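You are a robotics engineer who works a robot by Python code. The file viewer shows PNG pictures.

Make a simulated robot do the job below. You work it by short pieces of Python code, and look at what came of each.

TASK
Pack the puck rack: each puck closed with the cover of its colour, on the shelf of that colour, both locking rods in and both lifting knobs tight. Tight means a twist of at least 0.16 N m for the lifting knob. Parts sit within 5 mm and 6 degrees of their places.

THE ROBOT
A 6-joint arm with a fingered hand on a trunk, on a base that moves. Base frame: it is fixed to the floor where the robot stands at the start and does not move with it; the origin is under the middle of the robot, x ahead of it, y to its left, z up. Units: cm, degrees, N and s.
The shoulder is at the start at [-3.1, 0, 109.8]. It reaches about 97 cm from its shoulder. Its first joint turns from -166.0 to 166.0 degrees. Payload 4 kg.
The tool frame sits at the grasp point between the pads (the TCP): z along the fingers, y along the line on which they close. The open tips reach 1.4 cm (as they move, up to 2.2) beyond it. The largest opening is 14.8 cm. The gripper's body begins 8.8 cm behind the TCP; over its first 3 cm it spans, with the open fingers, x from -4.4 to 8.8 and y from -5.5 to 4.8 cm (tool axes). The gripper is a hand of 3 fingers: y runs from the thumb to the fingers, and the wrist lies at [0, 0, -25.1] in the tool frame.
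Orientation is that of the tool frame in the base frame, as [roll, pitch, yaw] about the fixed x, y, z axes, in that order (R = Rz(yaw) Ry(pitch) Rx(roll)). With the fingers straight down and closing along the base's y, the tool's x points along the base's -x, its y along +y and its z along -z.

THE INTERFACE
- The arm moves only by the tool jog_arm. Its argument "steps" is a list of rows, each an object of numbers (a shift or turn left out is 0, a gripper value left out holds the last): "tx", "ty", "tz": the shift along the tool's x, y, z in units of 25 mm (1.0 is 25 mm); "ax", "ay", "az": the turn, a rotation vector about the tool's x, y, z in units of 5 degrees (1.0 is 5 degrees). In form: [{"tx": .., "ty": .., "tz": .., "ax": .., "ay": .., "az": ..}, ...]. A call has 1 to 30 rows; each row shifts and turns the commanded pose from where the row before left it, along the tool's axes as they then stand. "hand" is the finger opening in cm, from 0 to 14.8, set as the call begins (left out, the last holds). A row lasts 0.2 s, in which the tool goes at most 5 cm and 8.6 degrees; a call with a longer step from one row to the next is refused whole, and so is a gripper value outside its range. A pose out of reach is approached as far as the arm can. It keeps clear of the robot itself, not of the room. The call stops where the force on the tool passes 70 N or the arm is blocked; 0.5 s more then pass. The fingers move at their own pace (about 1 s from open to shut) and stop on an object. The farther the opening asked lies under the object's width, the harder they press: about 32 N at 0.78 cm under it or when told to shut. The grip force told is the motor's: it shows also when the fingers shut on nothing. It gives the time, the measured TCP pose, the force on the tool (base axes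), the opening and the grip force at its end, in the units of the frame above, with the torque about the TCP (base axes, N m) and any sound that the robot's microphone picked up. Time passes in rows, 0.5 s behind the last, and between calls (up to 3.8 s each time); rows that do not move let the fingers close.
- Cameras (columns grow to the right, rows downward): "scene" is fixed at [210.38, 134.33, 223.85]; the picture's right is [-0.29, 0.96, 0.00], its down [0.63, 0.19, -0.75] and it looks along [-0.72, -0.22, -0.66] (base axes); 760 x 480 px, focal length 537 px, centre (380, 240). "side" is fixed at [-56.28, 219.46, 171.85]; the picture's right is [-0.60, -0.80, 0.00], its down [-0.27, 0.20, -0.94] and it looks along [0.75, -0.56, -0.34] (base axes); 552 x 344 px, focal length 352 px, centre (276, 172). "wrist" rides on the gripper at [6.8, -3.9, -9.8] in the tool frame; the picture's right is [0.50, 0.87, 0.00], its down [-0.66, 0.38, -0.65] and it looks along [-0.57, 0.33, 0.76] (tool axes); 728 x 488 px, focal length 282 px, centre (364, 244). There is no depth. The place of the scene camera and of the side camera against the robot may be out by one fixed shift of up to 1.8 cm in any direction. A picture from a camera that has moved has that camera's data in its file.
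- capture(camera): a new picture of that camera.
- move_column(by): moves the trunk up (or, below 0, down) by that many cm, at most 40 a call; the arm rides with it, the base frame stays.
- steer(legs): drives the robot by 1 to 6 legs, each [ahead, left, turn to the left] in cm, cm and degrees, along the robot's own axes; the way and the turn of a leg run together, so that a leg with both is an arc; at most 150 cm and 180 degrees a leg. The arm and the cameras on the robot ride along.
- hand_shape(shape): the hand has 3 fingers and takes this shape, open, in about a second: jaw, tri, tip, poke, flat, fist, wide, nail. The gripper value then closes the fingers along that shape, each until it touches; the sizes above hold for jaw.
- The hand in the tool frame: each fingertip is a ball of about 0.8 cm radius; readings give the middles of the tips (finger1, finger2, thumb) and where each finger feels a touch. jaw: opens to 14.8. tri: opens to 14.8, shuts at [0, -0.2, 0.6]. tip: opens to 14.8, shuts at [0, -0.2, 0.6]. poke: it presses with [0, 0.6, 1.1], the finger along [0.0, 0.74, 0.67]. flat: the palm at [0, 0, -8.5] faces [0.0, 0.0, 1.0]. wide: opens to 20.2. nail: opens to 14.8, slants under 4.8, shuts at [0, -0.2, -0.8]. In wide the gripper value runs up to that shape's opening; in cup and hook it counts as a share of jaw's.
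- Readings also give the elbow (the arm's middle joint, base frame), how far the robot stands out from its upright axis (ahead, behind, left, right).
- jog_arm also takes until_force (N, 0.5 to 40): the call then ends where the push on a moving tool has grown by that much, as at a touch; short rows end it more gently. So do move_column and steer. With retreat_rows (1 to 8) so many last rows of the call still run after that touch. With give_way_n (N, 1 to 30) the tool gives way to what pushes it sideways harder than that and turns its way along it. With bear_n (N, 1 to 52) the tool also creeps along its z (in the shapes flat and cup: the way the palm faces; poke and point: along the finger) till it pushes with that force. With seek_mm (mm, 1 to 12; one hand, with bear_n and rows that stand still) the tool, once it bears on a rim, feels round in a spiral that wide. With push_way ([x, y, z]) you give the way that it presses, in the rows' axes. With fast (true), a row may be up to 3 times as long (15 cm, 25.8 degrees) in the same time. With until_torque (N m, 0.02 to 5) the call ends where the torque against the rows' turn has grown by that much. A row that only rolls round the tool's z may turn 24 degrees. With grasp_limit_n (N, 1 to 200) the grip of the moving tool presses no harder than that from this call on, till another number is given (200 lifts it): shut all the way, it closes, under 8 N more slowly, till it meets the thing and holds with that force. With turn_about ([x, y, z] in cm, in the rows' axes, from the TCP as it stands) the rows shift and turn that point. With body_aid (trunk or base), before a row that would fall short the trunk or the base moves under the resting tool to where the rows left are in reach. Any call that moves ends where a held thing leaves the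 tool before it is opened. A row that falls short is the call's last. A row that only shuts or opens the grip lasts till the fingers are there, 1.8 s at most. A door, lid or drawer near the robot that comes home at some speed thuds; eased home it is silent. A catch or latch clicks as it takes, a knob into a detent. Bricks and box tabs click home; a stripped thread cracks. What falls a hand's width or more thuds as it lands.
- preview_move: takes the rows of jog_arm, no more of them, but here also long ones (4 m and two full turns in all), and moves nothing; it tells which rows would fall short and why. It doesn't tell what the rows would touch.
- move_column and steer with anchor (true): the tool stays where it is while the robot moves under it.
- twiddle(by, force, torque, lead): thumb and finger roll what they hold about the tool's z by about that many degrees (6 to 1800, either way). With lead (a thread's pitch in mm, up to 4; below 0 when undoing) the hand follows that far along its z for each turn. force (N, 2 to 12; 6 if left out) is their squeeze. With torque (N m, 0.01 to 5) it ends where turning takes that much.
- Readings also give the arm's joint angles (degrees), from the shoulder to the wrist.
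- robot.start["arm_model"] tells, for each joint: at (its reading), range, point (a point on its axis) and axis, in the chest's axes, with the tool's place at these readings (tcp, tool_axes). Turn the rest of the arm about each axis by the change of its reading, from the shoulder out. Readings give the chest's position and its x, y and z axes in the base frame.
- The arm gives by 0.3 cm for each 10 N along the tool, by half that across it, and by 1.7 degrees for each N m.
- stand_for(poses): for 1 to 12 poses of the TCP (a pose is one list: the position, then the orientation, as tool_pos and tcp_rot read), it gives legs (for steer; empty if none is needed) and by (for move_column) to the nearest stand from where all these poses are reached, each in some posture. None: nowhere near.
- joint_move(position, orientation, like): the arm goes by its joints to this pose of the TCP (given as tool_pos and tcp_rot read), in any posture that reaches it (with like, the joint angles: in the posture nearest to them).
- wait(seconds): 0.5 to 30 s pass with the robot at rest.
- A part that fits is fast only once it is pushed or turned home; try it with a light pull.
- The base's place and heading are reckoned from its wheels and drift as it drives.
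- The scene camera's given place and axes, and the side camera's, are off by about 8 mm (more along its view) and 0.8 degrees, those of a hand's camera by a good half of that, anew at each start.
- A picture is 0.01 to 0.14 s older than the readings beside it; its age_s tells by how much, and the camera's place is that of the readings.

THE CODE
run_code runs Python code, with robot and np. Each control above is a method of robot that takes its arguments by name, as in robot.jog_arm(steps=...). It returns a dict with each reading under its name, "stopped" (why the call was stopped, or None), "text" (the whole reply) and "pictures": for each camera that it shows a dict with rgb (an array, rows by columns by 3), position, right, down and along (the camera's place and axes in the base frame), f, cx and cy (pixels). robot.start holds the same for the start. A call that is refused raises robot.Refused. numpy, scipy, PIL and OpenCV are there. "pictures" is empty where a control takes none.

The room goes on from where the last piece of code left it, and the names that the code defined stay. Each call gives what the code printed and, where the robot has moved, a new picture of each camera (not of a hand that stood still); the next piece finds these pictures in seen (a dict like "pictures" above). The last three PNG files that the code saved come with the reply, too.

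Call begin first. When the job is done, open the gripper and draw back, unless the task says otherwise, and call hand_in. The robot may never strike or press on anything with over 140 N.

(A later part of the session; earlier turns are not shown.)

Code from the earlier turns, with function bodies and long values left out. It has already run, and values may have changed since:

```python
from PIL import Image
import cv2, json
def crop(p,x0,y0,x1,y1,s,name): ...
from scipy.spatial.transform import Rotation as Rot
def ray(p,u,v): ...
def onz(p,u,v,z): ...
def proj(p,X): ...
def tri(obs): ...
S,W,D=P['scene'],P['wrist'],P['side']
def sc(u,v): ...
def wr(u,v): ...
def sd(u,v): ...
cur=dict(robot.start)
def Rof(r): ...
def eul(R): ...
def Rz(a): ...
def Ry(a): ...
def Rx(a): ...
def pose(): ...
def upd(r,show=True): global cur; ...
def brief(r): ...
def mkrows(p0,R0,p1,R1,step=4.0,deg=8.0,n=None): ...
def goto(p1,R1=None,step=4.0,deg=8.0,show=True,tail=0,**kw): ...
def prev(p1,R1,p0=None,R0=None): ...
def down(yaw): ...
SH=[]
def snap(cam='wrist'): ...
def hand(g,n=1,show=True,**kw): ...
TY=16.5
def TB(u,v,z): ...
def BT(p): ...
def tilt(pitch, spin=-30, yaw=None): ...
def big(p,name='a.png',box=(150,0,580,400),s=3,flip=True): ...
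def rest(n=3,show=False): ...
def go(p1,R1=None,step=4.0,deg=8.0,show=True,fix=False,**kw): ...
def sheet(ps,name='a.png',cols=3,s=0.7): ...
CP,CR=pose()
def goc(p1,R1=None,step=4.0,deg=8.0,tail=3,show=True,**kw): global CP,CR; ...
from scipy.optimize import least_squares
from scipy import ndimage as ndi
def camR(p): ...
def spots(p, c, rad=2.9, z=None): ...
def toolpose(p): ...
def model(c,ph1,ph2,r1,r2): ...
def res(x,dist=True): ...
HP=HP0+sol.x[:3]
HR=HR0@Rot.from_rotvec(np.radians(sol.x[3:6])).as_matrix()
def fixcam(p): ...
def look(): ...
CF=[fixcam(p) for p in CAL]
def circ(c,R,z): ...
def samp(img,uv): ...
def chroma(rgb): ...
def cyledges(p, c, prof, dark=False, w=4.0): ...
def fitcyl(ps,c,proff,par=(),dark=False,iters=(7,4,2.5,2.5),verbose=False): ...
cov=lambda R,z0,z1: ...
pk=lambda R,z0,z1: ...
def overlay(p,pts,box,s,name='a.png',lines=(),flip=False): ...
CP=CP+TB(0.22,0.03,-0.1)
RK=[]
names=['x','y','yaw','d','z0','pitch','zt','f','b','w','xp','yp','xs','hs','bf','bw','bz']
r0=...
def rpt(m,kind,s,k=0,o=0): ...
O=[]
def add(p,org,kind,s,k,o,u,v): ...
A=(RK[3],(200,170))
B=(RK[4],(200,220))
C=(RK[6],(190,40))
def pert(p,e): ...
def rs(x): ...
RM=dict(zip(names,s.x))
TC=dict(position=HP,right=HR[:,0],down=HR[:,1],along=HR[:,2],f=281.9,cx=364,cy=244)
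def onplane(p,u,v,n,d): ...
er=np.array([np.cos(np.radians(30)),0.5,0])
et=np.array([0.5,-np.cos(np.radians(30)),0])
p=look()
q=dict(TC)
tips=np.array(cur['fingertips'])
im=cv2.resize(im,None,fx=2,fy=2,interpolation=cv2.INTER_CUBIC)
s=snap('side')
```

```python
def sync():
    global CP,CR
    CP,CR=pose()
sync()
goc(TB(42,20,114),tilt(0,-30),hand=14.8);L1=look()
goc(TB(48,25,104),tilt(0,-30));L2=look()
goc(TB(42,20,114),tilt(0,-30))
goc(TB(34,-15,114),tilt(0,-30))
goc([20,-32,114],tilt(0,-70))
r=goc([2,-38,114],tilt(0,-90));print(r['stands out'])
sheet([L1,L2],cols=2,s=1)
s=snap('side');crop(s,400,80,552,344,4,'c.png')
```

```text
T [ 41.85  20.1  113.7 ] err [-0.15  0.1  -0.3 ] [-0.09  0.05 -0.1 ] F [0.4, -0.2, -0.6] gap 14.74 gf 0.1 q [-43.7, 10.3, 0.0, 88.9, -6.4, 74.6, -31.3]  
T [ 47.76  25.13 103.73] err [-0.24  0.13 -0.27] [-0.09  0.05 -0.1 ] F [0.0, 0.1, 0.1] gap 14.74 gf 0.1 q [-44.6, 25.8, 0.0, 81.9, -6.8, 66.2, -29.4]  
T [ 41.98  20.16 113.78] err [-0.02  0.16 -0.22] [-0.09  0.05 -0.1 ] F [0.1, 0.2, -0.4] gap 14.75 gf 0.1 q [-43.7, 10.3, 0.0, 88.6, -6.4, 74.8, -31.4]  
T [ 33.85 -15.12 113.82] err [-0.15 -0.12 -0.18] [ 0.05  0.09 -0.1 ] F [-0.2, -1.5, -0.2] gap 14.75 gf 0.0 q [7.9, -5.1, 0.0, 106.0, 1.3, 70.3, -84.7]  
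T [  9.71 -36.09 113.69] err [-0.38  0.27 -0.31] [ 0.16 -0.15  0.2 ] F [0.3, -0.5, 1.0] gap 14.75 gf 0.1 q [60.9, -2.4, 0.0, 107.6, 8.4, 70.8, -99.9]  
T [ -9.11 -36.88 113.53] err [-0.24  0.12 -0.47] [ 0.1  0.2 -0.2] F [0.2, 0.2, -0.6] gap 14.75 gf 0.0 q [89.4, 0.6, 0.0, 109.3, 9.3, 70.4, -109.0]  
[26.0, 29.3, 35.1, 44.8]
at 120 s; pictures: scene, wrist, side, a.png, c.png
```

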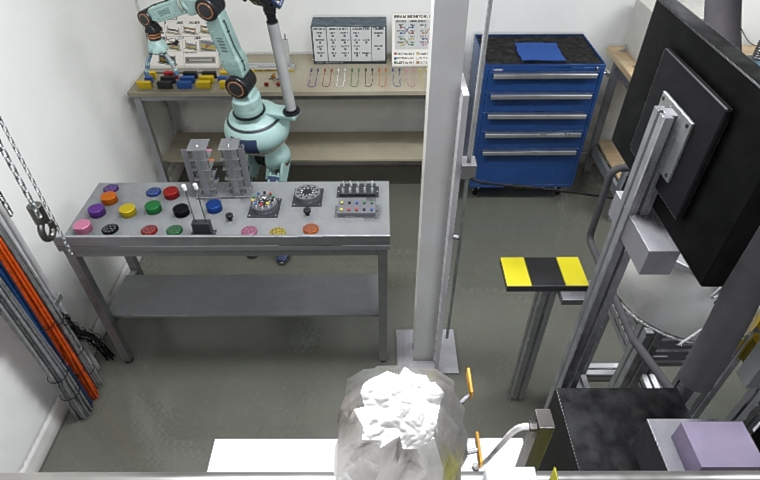

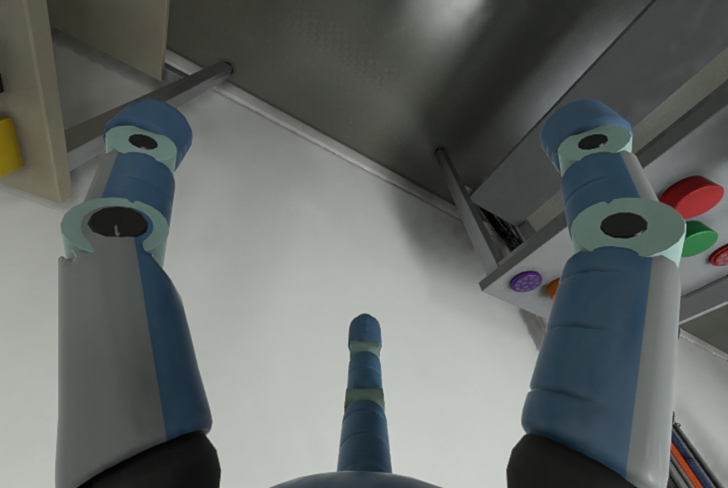

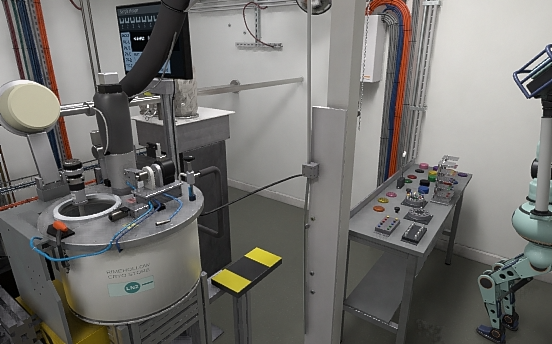

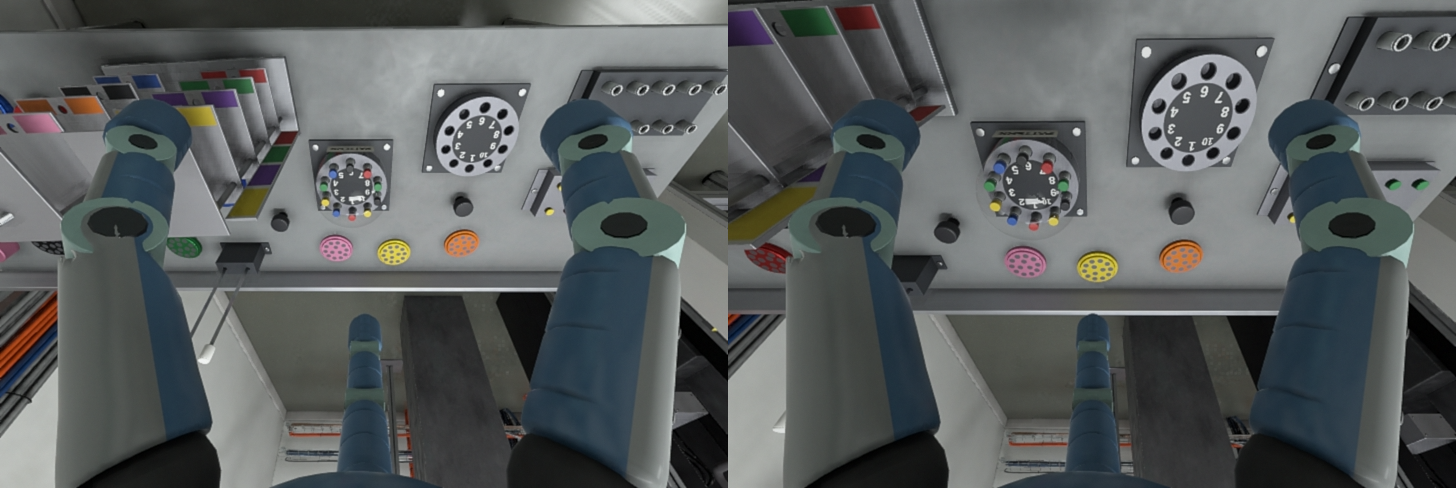

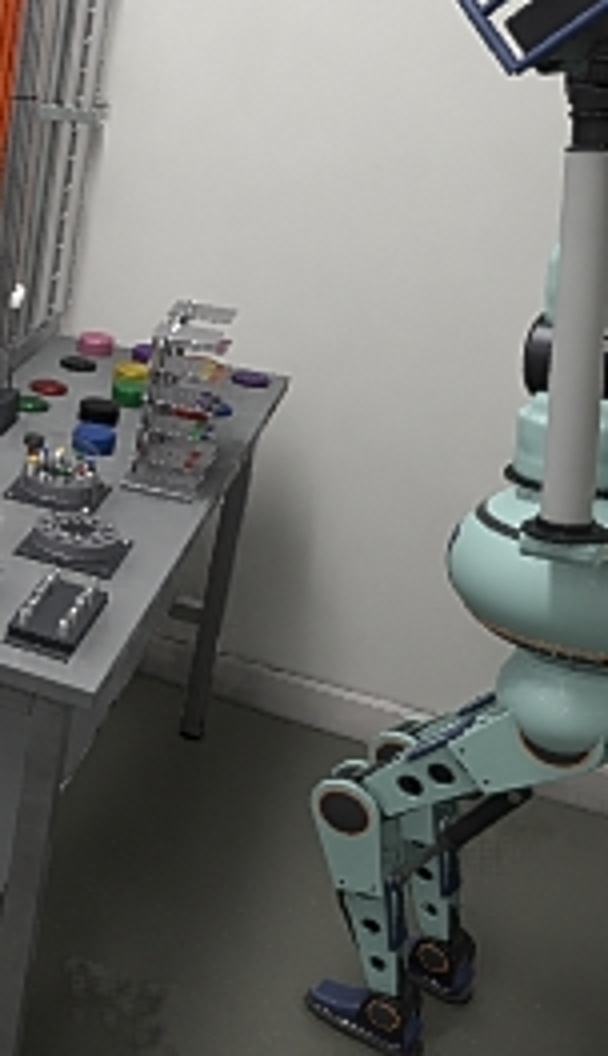

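```python
ZT=80.12
COV=lambda:[(3.32,ZT+0.1),(3.32,ZT+3.1),(3.27,ZT+3.21),(3.17,ZT+3.25)]
PUK=lambda:[(3.34,80.78),(3.34,80.91),(2.85,81.33)]
sp={'cov':dict(red=(444,263),blue=(616,316),black=(484,334),green=(372,321),yellow=(270,333),orange=(195,285),purple=(145,335),pink=(90,400)),
    'puk':dict(purple=(203,250),blue=(374,265),black=(200,412),red=(357,417),green=(458,418),pink=(757,421),yellow=(871,425),orange=(1003,414))}
allv=[fixcam(p) for p in SH]
MAP={}
off=TB(45.5,-34.18,81.33)-onz(S,*sc(374,265),81.33)
for kind in sp:
    for col,q in sp[kind].items():
        z=83.35 if kind=='cov' else 81.33
        c=onz(S,*sc(*q),z)+off
        vs=[p for p in allv if np.linalg.norm(p['position']-c)<55]
        x,n,e=fitcyl(vs,c,COV if kind=='cov' else PUK,dark=(col=='black'),iters=(7,7,4,2.5))
        MAP[kind,col]=np.r_[x[:2],z]
        print(kind,col,BT(c),BT(MAP[kind,col]),n,round(e,2))
print('knobs',BT(tri([(L1,280,221),(L2,218,231),(S,*sc(677,360))])[0]),BT(tri([(L1,463,207),(L2,453,211),(S,*sc(988,340))])[0]))
print('fixture corners',[BT(onz(L2,*q,80.5)) for q in [(243,122),(357,121),(358,216),(408,39),(545,37),(505,166),(620,17)]])
print('back rail',BT(onz(L2,370,290,80.12)),tri([(L1,380,291),(RK[4],380,421)]))
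print('bench',BT(tri([(S,128,92),(fixcam(snap()),70,203)])[0]))
AM=robot.start['arm_model']
def fk(q,chest=None):
    R=np.eye(3);t=np.zeros(3);el=None
    for i in range(7):
        a=np.array(AM['axis'][i])
        if np.linalg.norm(a)<0.5: continue
        Ri=Rot.from_rotvec(a/np.linalg.norm(a)*np.radians(q[i]-AM['at'][i])).as_matrix();pt=np.array(AM['point'][i])
        t=t+R@(pt-Ri@pt);R=R@Ri
    cp,cR=chest if chest else (np.array(cur['chest position']),np.array(cur['chest axes']).T)
    return cp+cR@(R@np.array(AM['tcp'])+t),cR@R@np.array(AM['tool_axes']).T
print(fk(cur['joint angles'])[0],cur['tool_pos'],eul(fk(cur['joint angles'])[1]),cur['tcp_rot'])
```

```text
cov red [ 47.87 -25.09  83.35] [ 47.76 -25.19  83.35] 2148 0.5
cov blue [57.45 -3.77 83.35] [57.55 -3.81 83.35] 852 0.45
cov black [ 60.63 -17.06  83.35] [ 60.31 -17.18  83.35] 1539 0.24
cov green [ 58.4  -29.7   83.35] [ 58.13 -29.89  83.35] 1441 0.49
cov yellow [ 60.52 -39.88  83.35] [ 60.4  -40.05  83.35] 1483 0.28
cov orange [ 52.02 -51.13  83.35] [ 51.75 -51.39  83.35] 993 0.26
cov purple [ 60.91 -53.04  83.35] [ 60.45 -53.36  83.35] 984 0.27
cov pink [ 71.72 -54.35  83.35] [ 71.15 -54.83  83.35] 467 0.41
puk purple [ 42.69 -54.47  81.33] [ 42.93 -54.25  81.33] 592 0.64
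puk blue [ 45.5  -34.18  81.33] [ 45.5  -34.18  81.33] 1845 0.25
puk black [ 71.2  -43.93  81.33] [ 70.97 -43.81  81.33] 887 0.5
puk red [ 71.95 -27.46  81.33] [ 71.89 -27.44  81.33] 791 0.26
puk green [ 72.08 -17.01  81.33] [ 72.   -16.98  81.33] 520 0.36
puk pink [72.47 13.86 81.33] [72.78 14.02 81.33] 76 0.4
puk yellow [73.07 25.67 81.33] [73.82 25.78 81.33] 74 0.24
puk orange [71.28 39.03 81.33] [71.38 39.09 81.33] 74 0.21
knobs [63.95  5.08 83.34] [60.81 36.84 83.18]
fixture corners [array([50.65, 11.27, 80.5 ]), array([50.53, 24.12, 80.5 ]), array([63.56, 24.03, 80.5 ]), array([43.07, 29.07, 80.5 ]), array([42.93, 41.92, 80.5 ]), array([55.9 , 42.42, 80.5 ]), array([41.47, 48.07, 80.5 ])]
back rail [80.38 25.96 80.12] (array([73.09, 34.2 , 85.89]), [array([-53.2,  -0.5]), array([59.2,  2.1])])
bench [-39.72 -72.44  87.91]
[  1.73 -37.91 113.47] [1.74, -37.95, 113.53] [-179.95   -0.17  106.43] [-179.8, -0.1, 106.3]
at 120 s; pictures: none, as the robot has not moved
```

```python
print('mast',tri([(S,292,112),(D,546,212)]),tri([(S,272,22),(D,548,116)]))
ACT=[0,1,3,4,5,6];LO=np.array([AM['range'][i][0] for i in ACT]);HI=np.array([AM['range'][i][1] for i in ACT])
def ik(p,R,q0=None,chest=None):
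    q0=np.array(cur['joint angles'] if q0 is None else q0,float)
    def f(x):
        q=np.zeros(7);q[ACT]=x;pp,RR=fk(q,chest)
        return np.r_[pp-p,Rot.from_matrix(RR@R.T).as_rotvec()*20]
    s=least_squares(f,np.clip(q0[ACT],LO+.1,HI-.1),bounds=(LO,HI),xtol=1e-4,ftol=1e-4)
    q=np.zeros(7);q[ACT]=s.x
    return q,np.linalg.norm(s.fun)
CH0=(np.array([-6.27,0.05,110.21]),np.array(robot.start['chest axes']).T)
def chest_at(u,v,hd): return (TB(u,v,0)+Rz(hd)@CH0[0],Rz(hd)@CH0[1])
RU,RV,RYAW=41.72,-2.18,2.38
def RB(x,y,z): return TB(*(np.array([RU,RV,0])+Rz(RYAW)@np.array([x,y,z],float)))
THP=48
def pinchpose(M,yaw,th=THP):
    R=tilt(th,-90,yaw);return np.array(M)-R@np.array([0,2.4,0.6]),R
def test(u,v,hd,items):
    ch=chest_at(u,v,hd)
    for nm,(p,R) in items:
        d=Rz(-hd)@(p-25*R[:,2]-ch[0]);j1=-np.degrees(np.arctan2(d[1],d[0]-3))
        best=min((ik(p,R,[j1,20,0,90,a,50,b],ch) for a,b in [(0,-30),(60,-60),(-60,30)]),key=lambda t:round(t[1],1))
        print(nm,best[0].round(0),round(best[1],2))
rk=lambda: [(f'rack s{s} k{k} x{x}',pinchpose(RB(x,s*6.5,87.5+5*k),TY+RYAW)) for s in(-1,1) for k in (0,3) for x in(-5.5,1.5)]
tops=lambda ks:[(str(k),(MAP[k]*[1,1,0]+[0,0,83],tilt(0,-60))) for k in ks]
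print('A');test(8,-33,42,rk()+[('stage',pinchpose(TB(39.5,19,82.4),TY)),('stagetop',(TB(39.5,19,83.5),tilt(0,-30)))]+tops([k for k in MAP if BT(MAP[k])[1]<0]))
```

```text
mast (array([-11.19,  21.81,  95.27]), [array([-0.4, -1.2]), array([-0.9,  1. ])]) (array([ -2.34,  22.04, 141.62]), [array([0.1, 0.5]), array([ 0.3, -0.4])])
A
rack s-1 k0 x-5.5 [-40.  30.   0. 147.  62. -55.   1.] 0.08
rack s-1 k0 x1.5 [-28.  29.   0. 141.  55. -50.  -5.] 0.0
rack s-1 k3 x-5.5 [-43.  -1.   0. 147. -89.  48. 141.] 0.0
rack s-1 k3 x1.5 [-30.   2.   0. 140. -97.  41. 138.] 0.0
rack s1 k0 x-5.5 [-48.  35.   0. 126. -97.  51. 161.] 0.0
rack s1 k0 x1.5 [-39.  35.   0. 121.  78. -47. -24.] 0.0
rack s1 k3 x-5.5 [-51.  13.   0. 125. -78.  54. 134.] 0.0
rack s1 k3 x1.5 [-41.  15.   0. 120.  98. -48. -52.] 0.0
stage [-49.  54.   0.  90.  99. -53. -41.] 0.0
stagetop [-32.  50.   0.  69.  -6.  53.   1.] 0.0
('cov', 'red') [ 13.  28.   0. 118.   5.  26. -22.] 0.0
('cov', 'blue') [-5. 46.  0. 78. -1. 48.  1.] 0.0
('cov', 'black') [  8.  42.   0.  86.   2.  44. -14.] 0.0
('cov', 'green') [ 21.  37.   0.  97.   5.  37. -29.] 0.0
('cov', 'yellow') [ 32.  41.   0.  92.   7.  41. -41.] 0.0
('cov', 'orange') [ 46.  36.   0. 105.  12.  33. -59.] 0.0
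('cov', 'purple') [ 45.  45.   0.  84.   9.  45. -55.] 0.0
('cov', 'pink') [ 43.  63.   0.  46.   7.  65. -50.] 0.0
('puk', 'purple') [ 53.  30.   0. 120.  17.  26. -72.] 0.0
('puk', 'blue') [ 25.  26.   0. 124.  10.  22. -39.] 0.0
('puk', 'black') [ 34.  56.   0.  58.   6.  58. -41.] 0.0
('puk', 'red') [ 20.  56.   0.  55.   3.  60. -26.] 0.0
('puk', 'green') [ 11.  61.   0.  46.   2.  65. -16.] 0.0
at 120 s; pictures: none, as the robot has not moved
```

```python
p=fixcam(SH[-1])
print([BT(onz(p,*q,0)) for q in [(240,85),(330,135),(420,187)]])
goc([22,-30,116],tilt(0,-60))
r=upd(robot.steer(legs=[[0,0,16.4]]));print(r['robot x, y, heading'])
r=upd(robot.steer(legs=[[6,-36,0]]));print(r['robot x, y, heading'],r['stands out'])
```

```text
[array([-42.58, -76.82,   0.  ]), array([ -3.88, -76.82,   0.  ]), array([ 45.5 , -77.71,   0.  ])]
T [ 12.44 -34.7  115.74] err [-0.14  0.31 -0.26] [-0.05  0.09 -0.  ] F [0.3, 0.3, -0.2] gap 14.75 gf 0.0 q [56.2, -4.1, 0.0, 105.6, 7.5, 73.8, -104.5]  
t 123.4 pos [29.02, -22.54, 115.7] rot [-179.9, -0.1, 152.5] F [0.3, -0.3, -0.4] T [0.02, 0.02, 0.01] gap 14.75 gf 0.0 stop None
[-0.07, 0.02, 16.4]
t 127.4 pos [44.41, -55.47, 115.82] rot [-180.0, -0.2, 152.4] F [-0.4, 0.7, 0.0] T [-0.02, 0.05, 0.0] gap 14.75 gf 0.1 stop None
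[15.65, -32.83, 16.0] [30.8, 29.3, 35.1, 36.9]
at 127 s; pictures: scene, wrist, side
```

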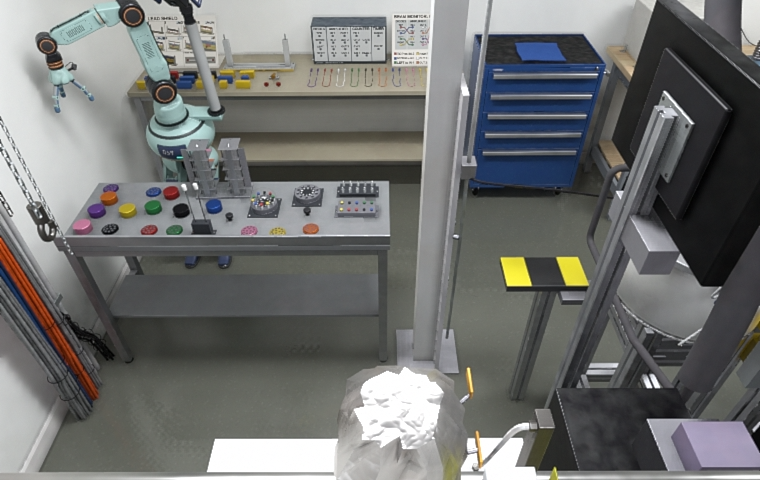

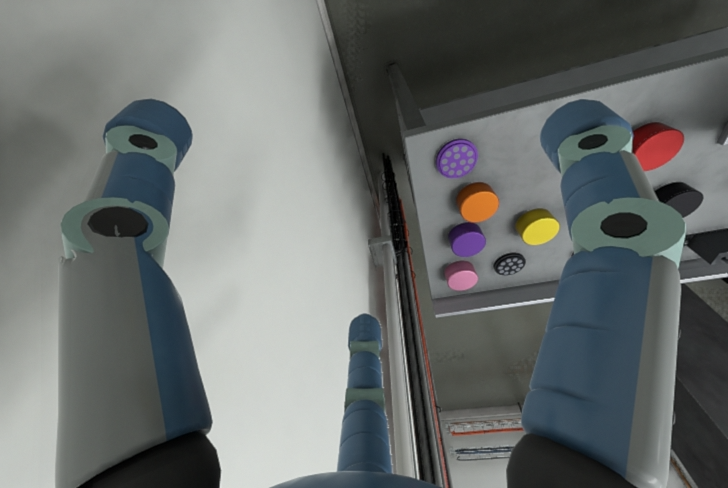

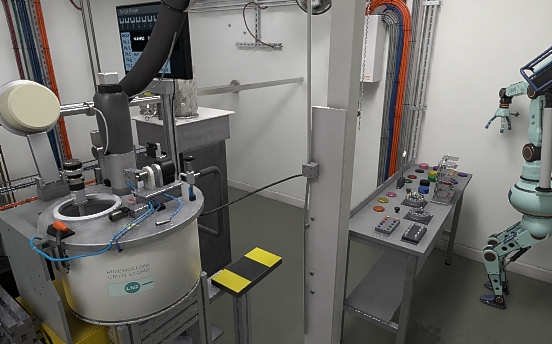

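```python
r=upd(robot.steer(legs=[[0,0,24]]));print(r['robot x, y, heading'],r['stands out'])
rest();sync()
goc(TB(42,-36,104),tilt(0,-30));V1=look()
goc(TB(54,-38,100),tilt(0,-30));V2=look()
MAPT={k:BT(v) for k,v in MAP.items()}
def locate(kind,col,vs,c=None,iters=(9,9,6,4,2.5,2.5)):
    if c is None: c=TB(*MAPT[kind,col])
    x,n,e=fitcyl(vs,c,{'cov':COV,'puk':PUK,'asm':ASM}[kind],dark=(col=='black'),iters=iters)
    return (None if x is None else np.r_[x[:2],c[2]]),n,e
ASM=lambda:[(3.33,ZT+0.8),(3.32,ZT+3.9),(3.27,ZT+4.01),(3.17,ZT+4.05)]
for k in MAPT:
    if MAPT[k][1]<-10:
        c,n,e=locate(*k,[V1,V2])
        if c is not None: print(k,BT(c)-MAPT[k],n,round(e,2))
sheet([V1,V2],cols=2,s=1)
```

```text
t 128.9 pos [51.18, -41.53, 115.72] rot [-179.9, -0.1, 176.6] F [0.4, -0.4, 0.4] T [-0.03, 0.02, 0.0] gap 14.75 gf 0.1 stop None
[15.23, -32.96, 39.8] [30.8, 29.3, 35.1, 36.9]
T [ 42.17 -35.98 104.29] err [0.17 0.02 0.29] [-0.32 -0.16 -0.  ] F [-0.1, 0.0, -0.6] gap 14.75 gf 0.1 q [23.9, -0.1, 0.0, 117.4, 4.1, 54.6, -62.2]  
T [ 54.02 -38.01  99.67] err [ 0.02 -0.01 -0.33] [-0.32 -0.16 -0.  ] F [-0.3, -0.1, 0.3] gap 14.75 gf 0.1 q [25.8, 19.5, 0.0, 97.0, 4.4, 55.5, -64.3]  
('cov', 'red') [-0.08  0.14  0.  ] 117 0.44
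('cov', 'black') [-0.13  0.25  0.  ] 106 0.26
('cov', 'green') [-0.08  0.22  0.  ] 117 0.48
('cov', 'yellow') [-0.01  0.28  0.  ] 150 0.27
('cov', 'orange') [0.11 0.26 0.  ] 145 0.24
('cov', 'purple') [0.07 0.35 0.  ] 134 0.28
('cov', 'pink') [0.06 0.45 0.  ] 152 0.23
('puk', 'purple') [0.12 0.14 0.  ] 64 0.22
('puk', 'blue') [-0.02  0.23  0.  ] 90 0.18
('puk', 'black') [-0.02  0.33  0.  ] 120 0.41
('puk', 'red') [-0.08  0.32  0.  ] 142 0.31
('puk', 'green') [-0.19  0.31  0.  ] 143 0.26
at 133 s; pictures: scene, wrist, side, a.png
```

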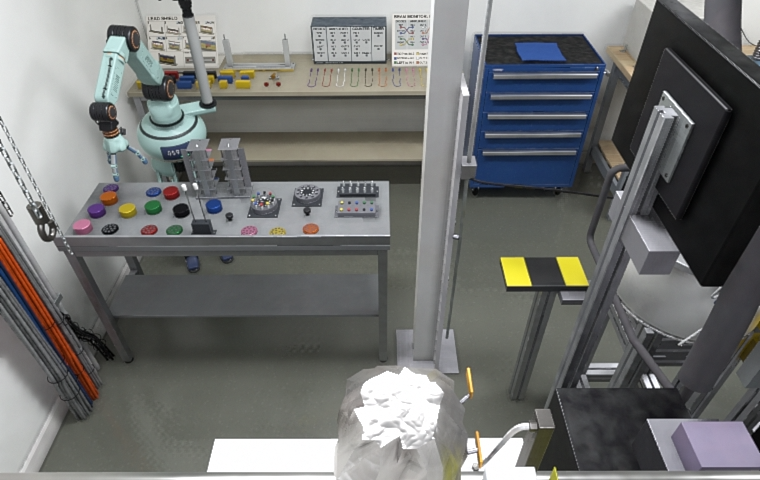

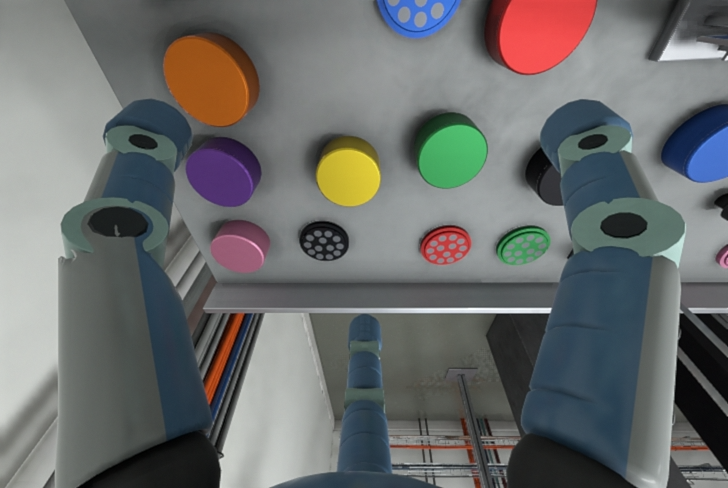

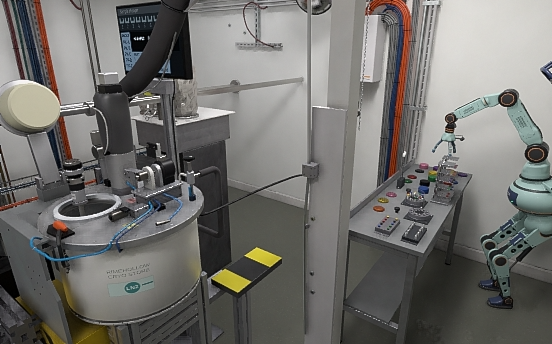

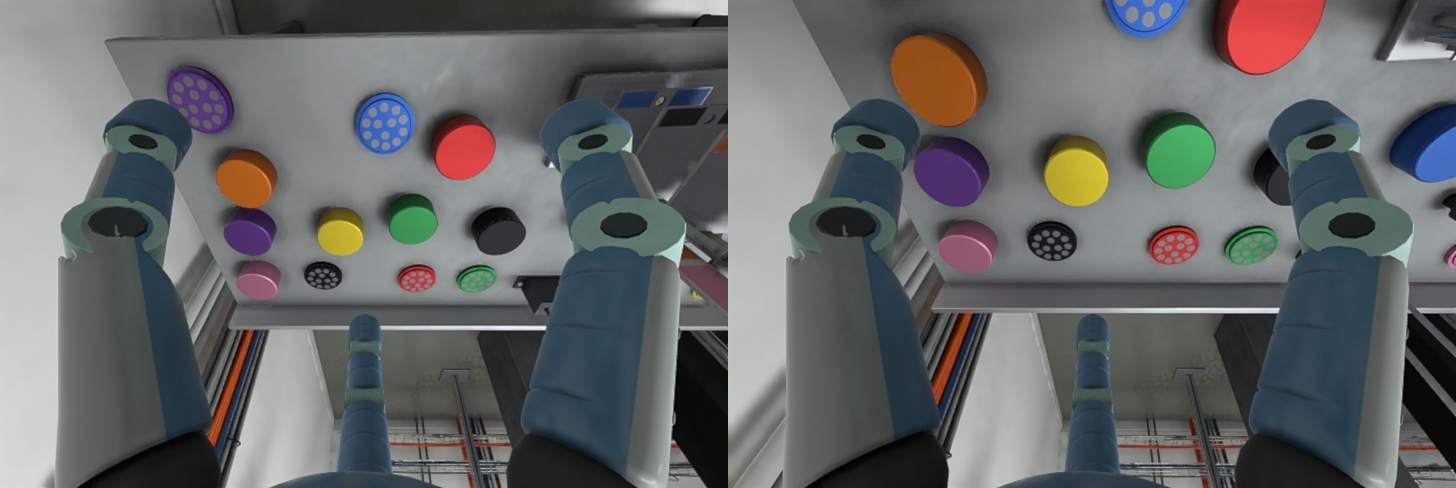

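```python
T0=np.zeros(3)
def TB(u,v,z): return Rz(TY)@np.array([u,v,z],float)+T0
def BT(p): return (Rz(-TY)@(np.asarray(p,float)-T0).T).T
def BV(p): return Rz(-TY)@np.asarray(p,float)
def TV(*p): return Rz(TY)@np.array(p,float)
def setframe(A,B):
    # A table coords, B base coords
    global TY,T0
    A=np.array(A)[:,:2];B=np.array(B)[:,:2];a=A-A.mean(0);b=B-B.mean(0)
    TY=np.degrees(np.arctan2((a[:,0]*b[:,1]-a[:,1]*b[:,0]).sum(),(a*b).sum()))
    T0=np.r_[B.mean(0)-Rz(TY)[:2,:2]@A.mean(0),0]
    print('frame',round(TY,2),T0,'rms',np.sqrt(np.mean((A@Rz(TY)[:2,:2].T+T0[:2]-B)**2)).round(3))
A_,B_=[],[]
for k in MAPT:
    if MAPT[k][1]<-10:
        c,n,e=locate(*k,[V1,V2]);A_.append(MAPT[k]);B_.append(c)
print('rods',BT(tri([(RK[6],331,352),(RK[5],337,391),(L1,207,354),(allv[0],414,353)])[0]),tri([(RK[6],331,352),(RK[5],337,391),(L1,207,354),(allv[0],414,353)])[1],BT(tri([(allv[0],438,357),(W,*wr(783,797)),(S,*sc(541,245))])[0]))
setframe(A_,B_)
RODS=[np.array([72.9,-7.1]),np.array([72.1,-3.1])]
KNOBS=[np.array([63.95,5.08]),np.array([60.8,36.85])]
def sdbox(P,lo,hi):
    lo=np.array(lo,float);hi=np.array(hi,float);q=np.abs(P-(lo+hi)/2)-(hi-lo)/2
    return np.linalg.norm(np.maximum(q,0),axis=-1)+np.minimum(q.max(-1),0)
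def sdcyl(P,c,r,z0,z1):
    q=np.stack([np.linalg.norm(P[...,:2]-np.array(c)[:2],axis=-1)-r,np.abs(P[...,2]-(z0+z1)/2)-(z1-z0)/2],-1)
    return np.linalg.norm(np.maximum(q,0),axis=-1)+np.minimum(q.max(-1),0)
EXTRA={}
def obst(P,skip=()):
    P=BT(P);o={}
    o['table']=sdbox(P+np.outer(P[:,1],[0.008,0,0]),[37.05,-59.5,76.8],[82,74,ZT]);o['rail']=sdbox(P,[80,-59.5,70],[82,74,85.3]);o['wall']=P[:,1]+76
    o['fix']=np.min([sdbox(P,[50.4,11,80],[63.7,24.3,86.5]),sdbox(P,[42.8,28.9,80],[56,42.5,85]),sdbox(P,[41,47,80],[66,68,86])],0)
    o['holder']=sdbox(P,[70.5,-10,80],[75,0,86.5])
    for i,c in enumerate(RODS): o['rod%d'%i]=sdcyl(P,c,0.7,80,104.6)
    for i,c in enumerate(KNOBS): o['knob%d'%i]=sdcyl(P,c,1.6,80,83.8)
    Q=(P-[RU,RV,0])@Rz(RYAW);Qa=Q.copy();Qa[:,1]=np.abs(Q[:,1])-6.5
    o['shelf']=np.min([sdbox(Qa,[-1,-4,84.7+5.01*k],[7.8,4,85.03+5.01*k]) for k in range(5)],0)
    o['rack']=np.min([sdbox(Q,[-1.35,-12,80],[9.5,12,81]),sdcyl(Qa,[5.92,3.28],0.3,80,105),sdcyl(Qa,[5.92,-3.28],0.3,80,105),sdbox(Qa,[7.7,-1.3,80],[8.2,1.3,105]),sdbox(Qa,[5.5,3.9,85],[7.5,7.2,105]),sdcyl(Qa,[5.16,0],0.35,105,106.2)],0)
    for k,c in MAPT.items(): o[k]=sdcyl(P,c,3.35,c[2]-{'cov':3.23,'puk':1.2,'asm':4.03}[k[0]],c[2])
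    for k,(c,r,z0,z1) in EXTRA.items(): o[k]=sdcyl(P,c,r,z0,z1)
    return {k:v for k,v in o.items() if k not in skip}
def handsph(g):
    pts=[]
    rd=np.interp(g,[0,2,7,8,14.8],[2.5,3.3,5.2,5.6,7.8]);rk=np.interp(g,[0,7,14.8],[5.4,6.45,6.65]);zk=np.interp(g,[0,7],[-4,-4.7]);zd=np.interp(g,[0,7,14.8],[-1,-1.5,-1.7])
    ch=np.array([[g/2+0.8,0.6,0.82],[rd,zd,0.98],[rk,zk,1.05],[3.7,-9,1.1]])
    for a in (30,150,270):
        for i in range(3):
            for t in np.linspace(0,1,5):
                r,z,s=ch[i]*(1-t)+ch[i+1]*t;pts.append([r*np.cos(np.radians(a)),r*np.sin(np.radians(a)),z,s])
    for a in range(0,360,30): pts.append([3.6*np.cos(np.radians(a)),3.6*np.sin(np.radians(a)),-9.8,1.3])
    pts+=[[0,0,-13.5,5],[0,0,-18,4.2],[0,0,-21,4.5],[0,0,-25.1,6],[7.5,-4.3,-10.6,2.0]]
    return np.array(pts)
def elbow(q):
    R=np.eye(3);t=np.zeros(3)
    for i in (0,1):
        a=np.array(AM['axis'][i]);Ri=Rot.from_rotvec(a/np.linalg.norm(a)*np.radians(q[i]-AM['at'][i])).as_matrix();pt=np.array(AM['point'][i]);t=t+R@(pt-Ri@pt);R=R@Ri
    return np.array(cur['chest position'])+np.array(cur['chest axes']).T@(R@np.array(AM['point'][3])+t)
def clear(p,R,g,skip=(),q=None,held=None):
    H=handsph(g)
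    if held is not None: H=np.vstack([H,held])
    P=p+H[:,:3]@R.T;rad=H[:,3]
    if q is not None:
        w=p-25.1*R[:,2];e=elbow(q);P=np.vstack([P,w+np.outer(np.linspace(0.1,1,10),e-w)]);rad=np.r_[rad,np.linspace(4.5,6,10)]
    o=obst(P,skip);k=min(o,key=lambda k:(o[k]-rad).min());i=np.argmin(o[k]-rad)
    return round(float((o[k]-rad)[i]),2),k,int(i)
def chkpath(wps,g,skip=(),held=None,verbose=True,start=None):
    p0,R0=(CP,CR) if start is None else start[:2];q=np.array(cur['joint angles']) if start is None else start[2];out=[]
    for p1,R1 in wps:
        p1=np.array(p1,float);rv=Rot.from_matrix(R0.T@R1).as_rotvec();n=max(1,int(np.ceil(max(np.linalg.norm(p1-p0)/2,np.degrees(np.linalg.norm(rv))/8))))
        worst=(99,);ie=0;dq=0
        for t in np.arange(1,n+1)/n:
            p=p0+(p1-p0)*t;R=R0@Rot.from_rotvec(rv*t).as_matrix();qn,e=ik(p,R,q);dq=max(dq,np.abs(qn-q).max());q=qn;ie=max(ie,e)
            c=clear(p,R,g,skip,q,held)
            if c[0]<worst[0]: worst=c
        out.append((worst,ie,q))
        if verbose: print('  wp',BT(p1),'clear',worst,'ikerr',round(ie,2),'dq',round(dq),'q',q.round(0))
        p0,R0=p1,R1
    return out
def mv(p1,R1=None,step=4.0,deg=8.0,tail=3,show=True,fix=False,upd_est=True,**kw):
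    # free-air move with tracking of the commanded pose
    global CP,CR
    p1=np.array(p1,float);R1=CR if R1 is None else R1
    tgtp,tgtR=p1,R1
    for it in range(3 if fix else 1):
        r=goc(tgtp,tgtR,step,deg,tail,False,**kw)
        p,R=pose()
        if r['stopped']: rest();sync();break
        if upd_est and tail>=2:
            big_=np.linalg.norm(p-CP)>0.6
            dp=p-CP;dr=Rot.from_matrix(CR.T@R).as_rotvec()
            CP=CP+(1 if big_ else 0.6)*dp;CR=CR@Rot.from_rotvec(dr*(1 if np.linalg.norm(dr)>0.02 else 0.3)).as_matrix()
            if np.linalg.norm(dp)<0.09 and np.linalg.norm(dr)<0.006: break
        kw.pop('hand',None)
    if show: print('T',BT(p),'err',BV(p-p1),BV(np.degrees(Rot.from_matrix(R@R1.T).as_rotvec())),'F',BV(r['wrist_force']),'gap',r['finger_gap'],'gf',r['grip_force'],'q',np.round(r['joint angles']),r['stopped'] or '',extra(r))
    return r
STD=set(robot.start.keys())|{"joints allow a turn about the tool's z of",'pictures','text'}
def extra(r): return {k:v for k,v in r.items() if k not in STD} or ''
def bestspin(c,z,g,skip,rng=range(-150,31,10)):
    out=[]
    for s_ in rng:
        R=tilt(0,s_);out.append((clear(np.r_[c[:2],z],R,g,tuple(skip)+('table',))[0],s_))
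    return out
print(bestspin(TB(*MAPT['cov','red']),82.7,9,[('cov','red')]))
print(bestspin(TB(*MAPT['puk','red']),83.5,9,[('puk','red')]))
print(r.keys())
```

```text
rods [ 75.54  -6.12 102.2 ] [array([ 7.1, -0.6]), array([ 5.7, -1. ]), array([-11.9,   1.2]), array([-5.4, -0.9])] [ 72.15  -2.63 103.47]
frame 16.88 [-0.22 -0.19  0.  ] rms 0.039
[(0.49, -150), (-0.2, -140), (-0.9, -130), (-1.09, -120), (-0.18, -110), (1.28, -100), (2.51, -90), (2.36, -80), (1.72, -70), (1.37, -60), (1.35, -50), (1.05, -40), (0.49, -30), (0.21, -20), (0.19, -10), (0.42, 0), (0.94, 10), (1.67, 20), (2.51, 30)]
[(1.11, -150), (1.2, -140), (1.47, -130), (1.91, -120), (2.51, -110), (3.25, -100), (2.61, -90), (2.04, -80), (1.68, -70), (1.58, -60), (1.47, -50), (1.2, -40), (1.11, -30), (1.2, -20), (1.47, -10), (1.91, 0), (2.51, 10), (3.25, 20), (2.61, 30)]
dict_keys(['stopped', 'text', 't', 'tool_pos', 'tcp_rot', 'wrist_force', 'torque', 'finger_gap', 'grip_force', 'shape', 'fingertips', 'joint angles', 'elbow', 'trunk travel left (down, up)', 'robot x, y, heading', 'stands out', 'chest position', 'chest axes', 'pictures'])
at 133 s; pictures: none, as the robot has not moved
```

```python
RODS=[np.array([72.5,-6.7]),np.array([72.15,-2.63])]
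def spots2(p,c,black=False):
    th=np.linspace(0,2*np.pi,40);ring=np.array(c)+np.c_[np.cos(th),np.sin(th),0*th]*4.2
    if np.any((ring-p['position'])@p['along']<3): return np.zeros((0,2))
    m=np.zeros(p['rgb'].shape[:2],np.uint8);cv2.fillPoly(m,[np.round(proj(p,ring)).astype(np.int32)],1)
    if m.sum()<200: return np.zeros((0,2))
    rgb=p['rgb'].astype(float)
    f=-rgb.mean(2) if black else rgb.max(2)-rgb.min(2)
    lo,hi=np.percentile(f[m>0],[15,80]);col=(f>(lo+hi)/2)&(m>0)
    lab,n=ndi.label(col)
    if n==0: return np.zeros((0,2))
    col=lab==np.argmax(ndi.sum(col,lab,range(1,n+1)))+1
    lab,n=ndi.label(ndi.binary_fill_holes(col)&~col);out=[]
    for i in range(1,n+1):
        h=lab==i
        if h.sum()<10: continue
        hd=ndi.binary_dilation(h);hi=np.median(f[ndi.binary_dilation(h,iterations=2)&~hd]);lo=np.percentile(f[h],20)
        w=np.clip((hi-f)/(hi-lo+1e-6),0,1)*hd;yy,xx=np.nonzero(hd);ww=w[yy,xx]
        out.append([(xx*ww).sum()/ww.sum()+0.5,(yy*ww).sum()/ww.sum()+0.5])
    return np.array(out).reshape(-1,2)
def puckc(p,c,black=False):
    s=spots2(p,c,black)
    if len(s)<8: return None
    X=np.array([onz(p,*q,81.33) for q in s])[:,:2]
    def f(x):
        r=np.linalg.norm(X-x[:2],axis=1)/x[2];return np.where(r>1.5,r-2.153,r-0.9)
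    s_=least_squares(f,np.r_[X.mean(0),1],loss='cauchy',f_scale=0.03)
    h=p['position'][2]-81.33
    return np.r_[s_.x[:2],81.33],len(s),round(float(np.median(np.abs(s_.fun))),3),round(float(p['position'][2]-h/s_.x[2]),2)
print(bestspin(TB(*MAPT['cov','green']),82.7,9,[('cov','green')]))
print(bestspin(TB(*MAPT['puk','green']),83.5,9,[('puk','green')]))
c=TB(*MAPT['puk','green'])
chkpath([(np.r_[c[:2],92]+TV(-3,-4,0),tilt(0,-30)),(np.r_[c[:2],88],tilt(0,-30)),(np.r_[c[:2],83.5],tilt(0,-30))],9,skip=[('puk','green')]);
```

```text
[(3.03, -150), (2.1, -140), (1.29, -130), (0.7, -120), (0.42, -110), (0.51, -100), (0.95, -90), (1.66, -80), (2.53, -70), (2.9, -60), (3.35, -50), (4.02, -40), (3.03, -30), (2.1, -20), (1.29, -10), (0.7, 0), (0.42, 10), (0.51, 20), (0.95, 30)]
[(1.0, -150), (0.6, -140), (-0.65, -130), (-1.0, -120), (-0.05, -110), (1.35, -100), (0.6, -90), (0.14, -80), (-0.14, -70), (-0.23, -60), (-0.14, -50), (0.29, -40), (1.0, -30), (1.09, -20), (1.36, -10), (1.58, 0), (1.72, 10), (1.43, 20), (0.6, 30)]
  wp [ 69.   -20.98  92.  ] clear (7.53, 'rail', 15) ikerr 0.0 dq 6 q [ 10.  51.   0.  50.   2.  70. -47.]
  wp [ 72.   -16.98  88.  ] clear (1.98, 'holder', 0) ikerr 0.0 dq 11 q [  7.  68.   0.  22.   1.  81. -44.]
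  wp [ 72.   -16.98  83.5 ] clear (1.0, 'rail', 21) ikerr 0.0 dq 2 q [  7.  71.   0.  23.   1.  77. -44.]
at 133 s; pictures: none, as the robot has not moved
```

```python
print(bestspin(TB(*MAPT['cov','purple']),82.7,9,[('cov','purple')]))
print(bestspin(TB(*MAPT['puk','purple']),83.5,9,[('puk','purple')]))
c=TB(*MAPT['puk','purple']);res_=[]
for sp_,z in [(-30,90),(-90,90)]:
    mv(np.r_[c[:2],z],tilt(0,sp_));p=look();a=puckc(p,c);res_.append(a[0]);print(BT(a[0]),a[1:],BT(locate('puk','purple',[p])[0]))
PC=np.mean(res_,0)
c=TB(*MAPT['cov','purple']);vs=[]
for sp_,z in [(-90,90),(-30,90)]:
    mv(np.r_[c[:2],z],tilt(0,sp_));p=look();vs.append(p);a=locate('cov','purple',[p]);print(BT(a[0]),a[1:])
CC=locate('cov','purple',vs)[0]
```

```text
[(0.89, -150), (1.3, -140), (0.38, -130), (-0.35, -120), (-0.82, -110), (-0.92, -100), (-0.58, -90), (0.02, -80), (0.88, -70), (1.6, -60), (1.05, -50), (0.79, -40), (0.89, -30), (1.3, -20), (0.38, -10), (-0.35, 0), (-0.82, 10), (-0.92, 20), (-0.58, 30)]
[(0.21, -150), (-0.27, -140), (-0.38, -130), (-0.12, -120), (0.47, -110), (1.24, -100), (2.14, -90), (3.1, -80), (3.67, -70), (2.72, -60), (1.77, -50), (0.91, -40), (0.21, -30), (-0.27, -20), (-0.38, -10), (-0.12, 0), (0.47, 10), (1.24, 20), (2.14, 30)]
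T [ 43.18 -54.1   89.95] err [ 0.25  0.15 -0.05] [ 0.21 -0.24  0.02] F [ 0.67 -0.2  -0.6 ] gap 14.75 gf 0.1 q [ 47.  22.   0. 117.  12.  36. -93.]  {'mean force': [-0.03, -0.13, -0.11]}
[ 42.91 -54.36  81.33] (13, 0.002, 81.31) [ 42.91 -54.36  81.33]
T [ 42.84 -54.27  89.93] err [-0.09 -0.01 -0.07] [-0.3  -0.1   0.02] F [-0.41  0.02  0.3 ] gap 14.75 gf 0.1 q [ 48.  22.   0. 117.  11.  35. -33.]  {'mean force': [-0.22, 0.19, 0.17]}
[ 42.88 -54.32  81.33] (13, 0.002, 81.36) [ 42.87 -54.31  81.33]
T [ 60.1  -53.47  90.01] err [-0.34 -0.11  0.01] [-0.3  -0.1   0.12] F [ 0.86 -0.26 -0.7 ] gap 14.75 gf 0.0 q [ 40.  40.   0.  80.   7.  53. -21.]  {'mean force': [0.73, -0.17, 0.19]}
[ 60.42 -53.29  83.35] (67, np.float64(0.20889726118002358))
T [ 60.63 -53.58  90.01] err [ 0.18 -0.22  0.01] [0.14 0.04 0.12] F [ 0.24 -0.59 -0.3 ] gap 14.75 gf 0.0 q [ 40.  41.   0.  79.   7.  54. -81.]  {'mean force': [0.38, -0.08, 0.19]}
[ 60.4  -53.54  83.35] (51, np.float64(0.2293580075436484))
at 141 s; pictures: scene, wrist, side
```

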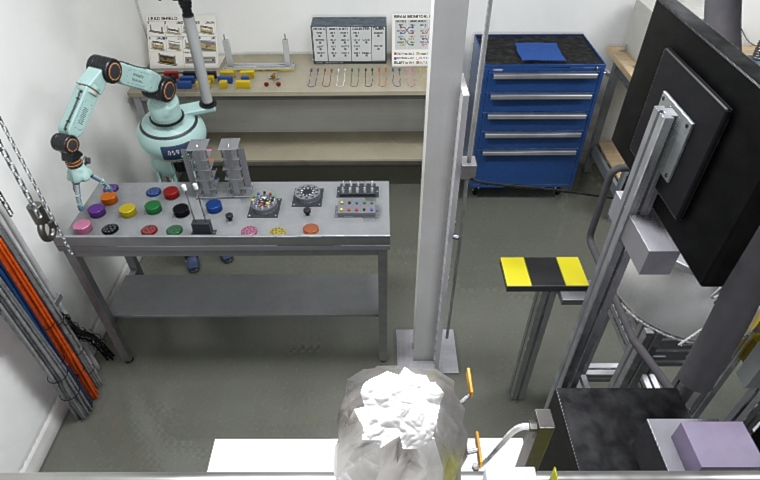

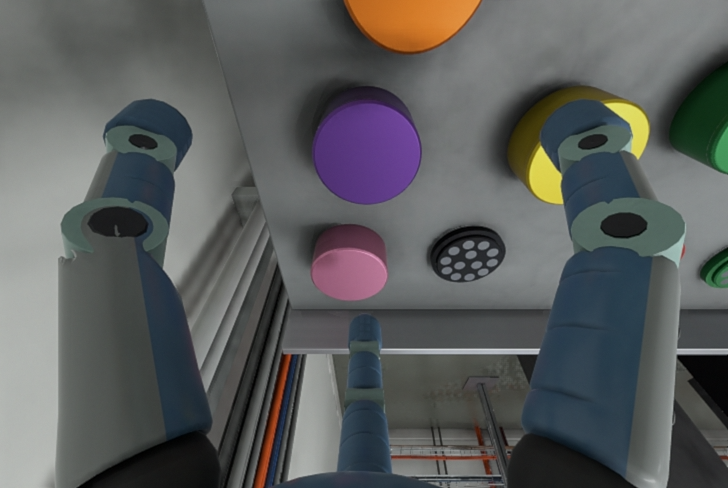

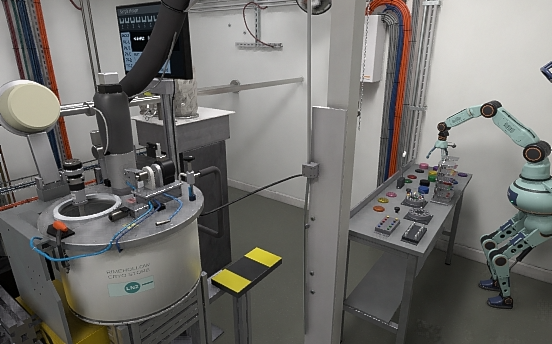

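```python
def extra(r): return {k:v for k,v in r.items() if k not in STD and k!='mean force'} or ''
MAPT['cov','purple']=BT(CC);MAPT['puk','purple']=BT(PC)
mv(np.r_[CC[:2],87],tilt(0,-60),hand=9,fix=True)
rest(3);print(BT(pose()[0]))
mv(np.r_[CC[:2],82.75],tilt(0,-60),step=1.5,fix=True)
pa=look()
r=hand(5.5,n=4);print(r['text'])
pb=look();sheet([pa,pb],cols=2,s=1)
```

```text
T [ 60.44 -53.24  86.98] err [ 0.02  0.05 -0.02] [0.17 0.1  0.02] F [ 0.61 -0.39 -0.1 ] gap 8.95 gf 0.1 q [ 40.  43.   0.  80.   7.  51. -51.]  
[ 60.44 -53.24  86.98]
T [ 60.41 -53.19  82.91] err [-0.01  0.1   0.16] [-0.36  0.02  0.02] F [ 1.58  0.04 -0.4 ] gap 8.95 gf 0.0 q [ 39.  46.   0.  80.   7.  46. -50.]  
gap 6.19 gf 28.2 tips [[3.36, 1.9, 0.46], [-3.23, 1.88, 0.52], [0.02, -3.72, 0.47]] F [-0.3, 0.0, 0.8] {'touch': [[2.9, 1.83, 0.51], [-2.76, 1.76, 0.5], [-0.06, -3.34, 0.5]]} None
t: 149.8
tool_pos: [73.03, -33.55, 82.86]
tcp_rot: [-179.8, 0.3, 136.9]
wrist_force: [-0.3, 0.0, 0.8]
mean force: [-0.02, 0.11, 0.21]
torque: [0.04, -0.02, 0.01]
finger_gap: 6.19
grip_force: 28.2
shape: jaw
fingertips: [[3.36, 1.9, 0.46], [-3.23, 1.88, 0.52], [0.02, -3.72, 0.47]]
touch: [[2.9, 1.83, 0.51], [-2.76, 1.76, 0.5], [-0.06, -3.34, 0.5]]
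joint angles: [39.0, 46.5, 0.0, 80.3, 7.2, 46.4, -50.4]
elbow: [45.32, -31.94, 128.84]
joints allow a turn about the tool's z of: [220.0, -120.0]
trunk travel left (down, up): [-25.0, 6.7]
robot x, y, heading: [15.23, -32.96, 39.8]
stands out: [49.6, 29.3, 35.2, 44.2]
chest position: [10.86, -36.61, 110.35]
chest axes: [[0.7554, 0.6368, -0.1542], [-0.6445, 0.7646, 0.0], [0.1179, 0.0994, 0.988]]
at 150 s; pictures: scene, wrist, side, a.png
```

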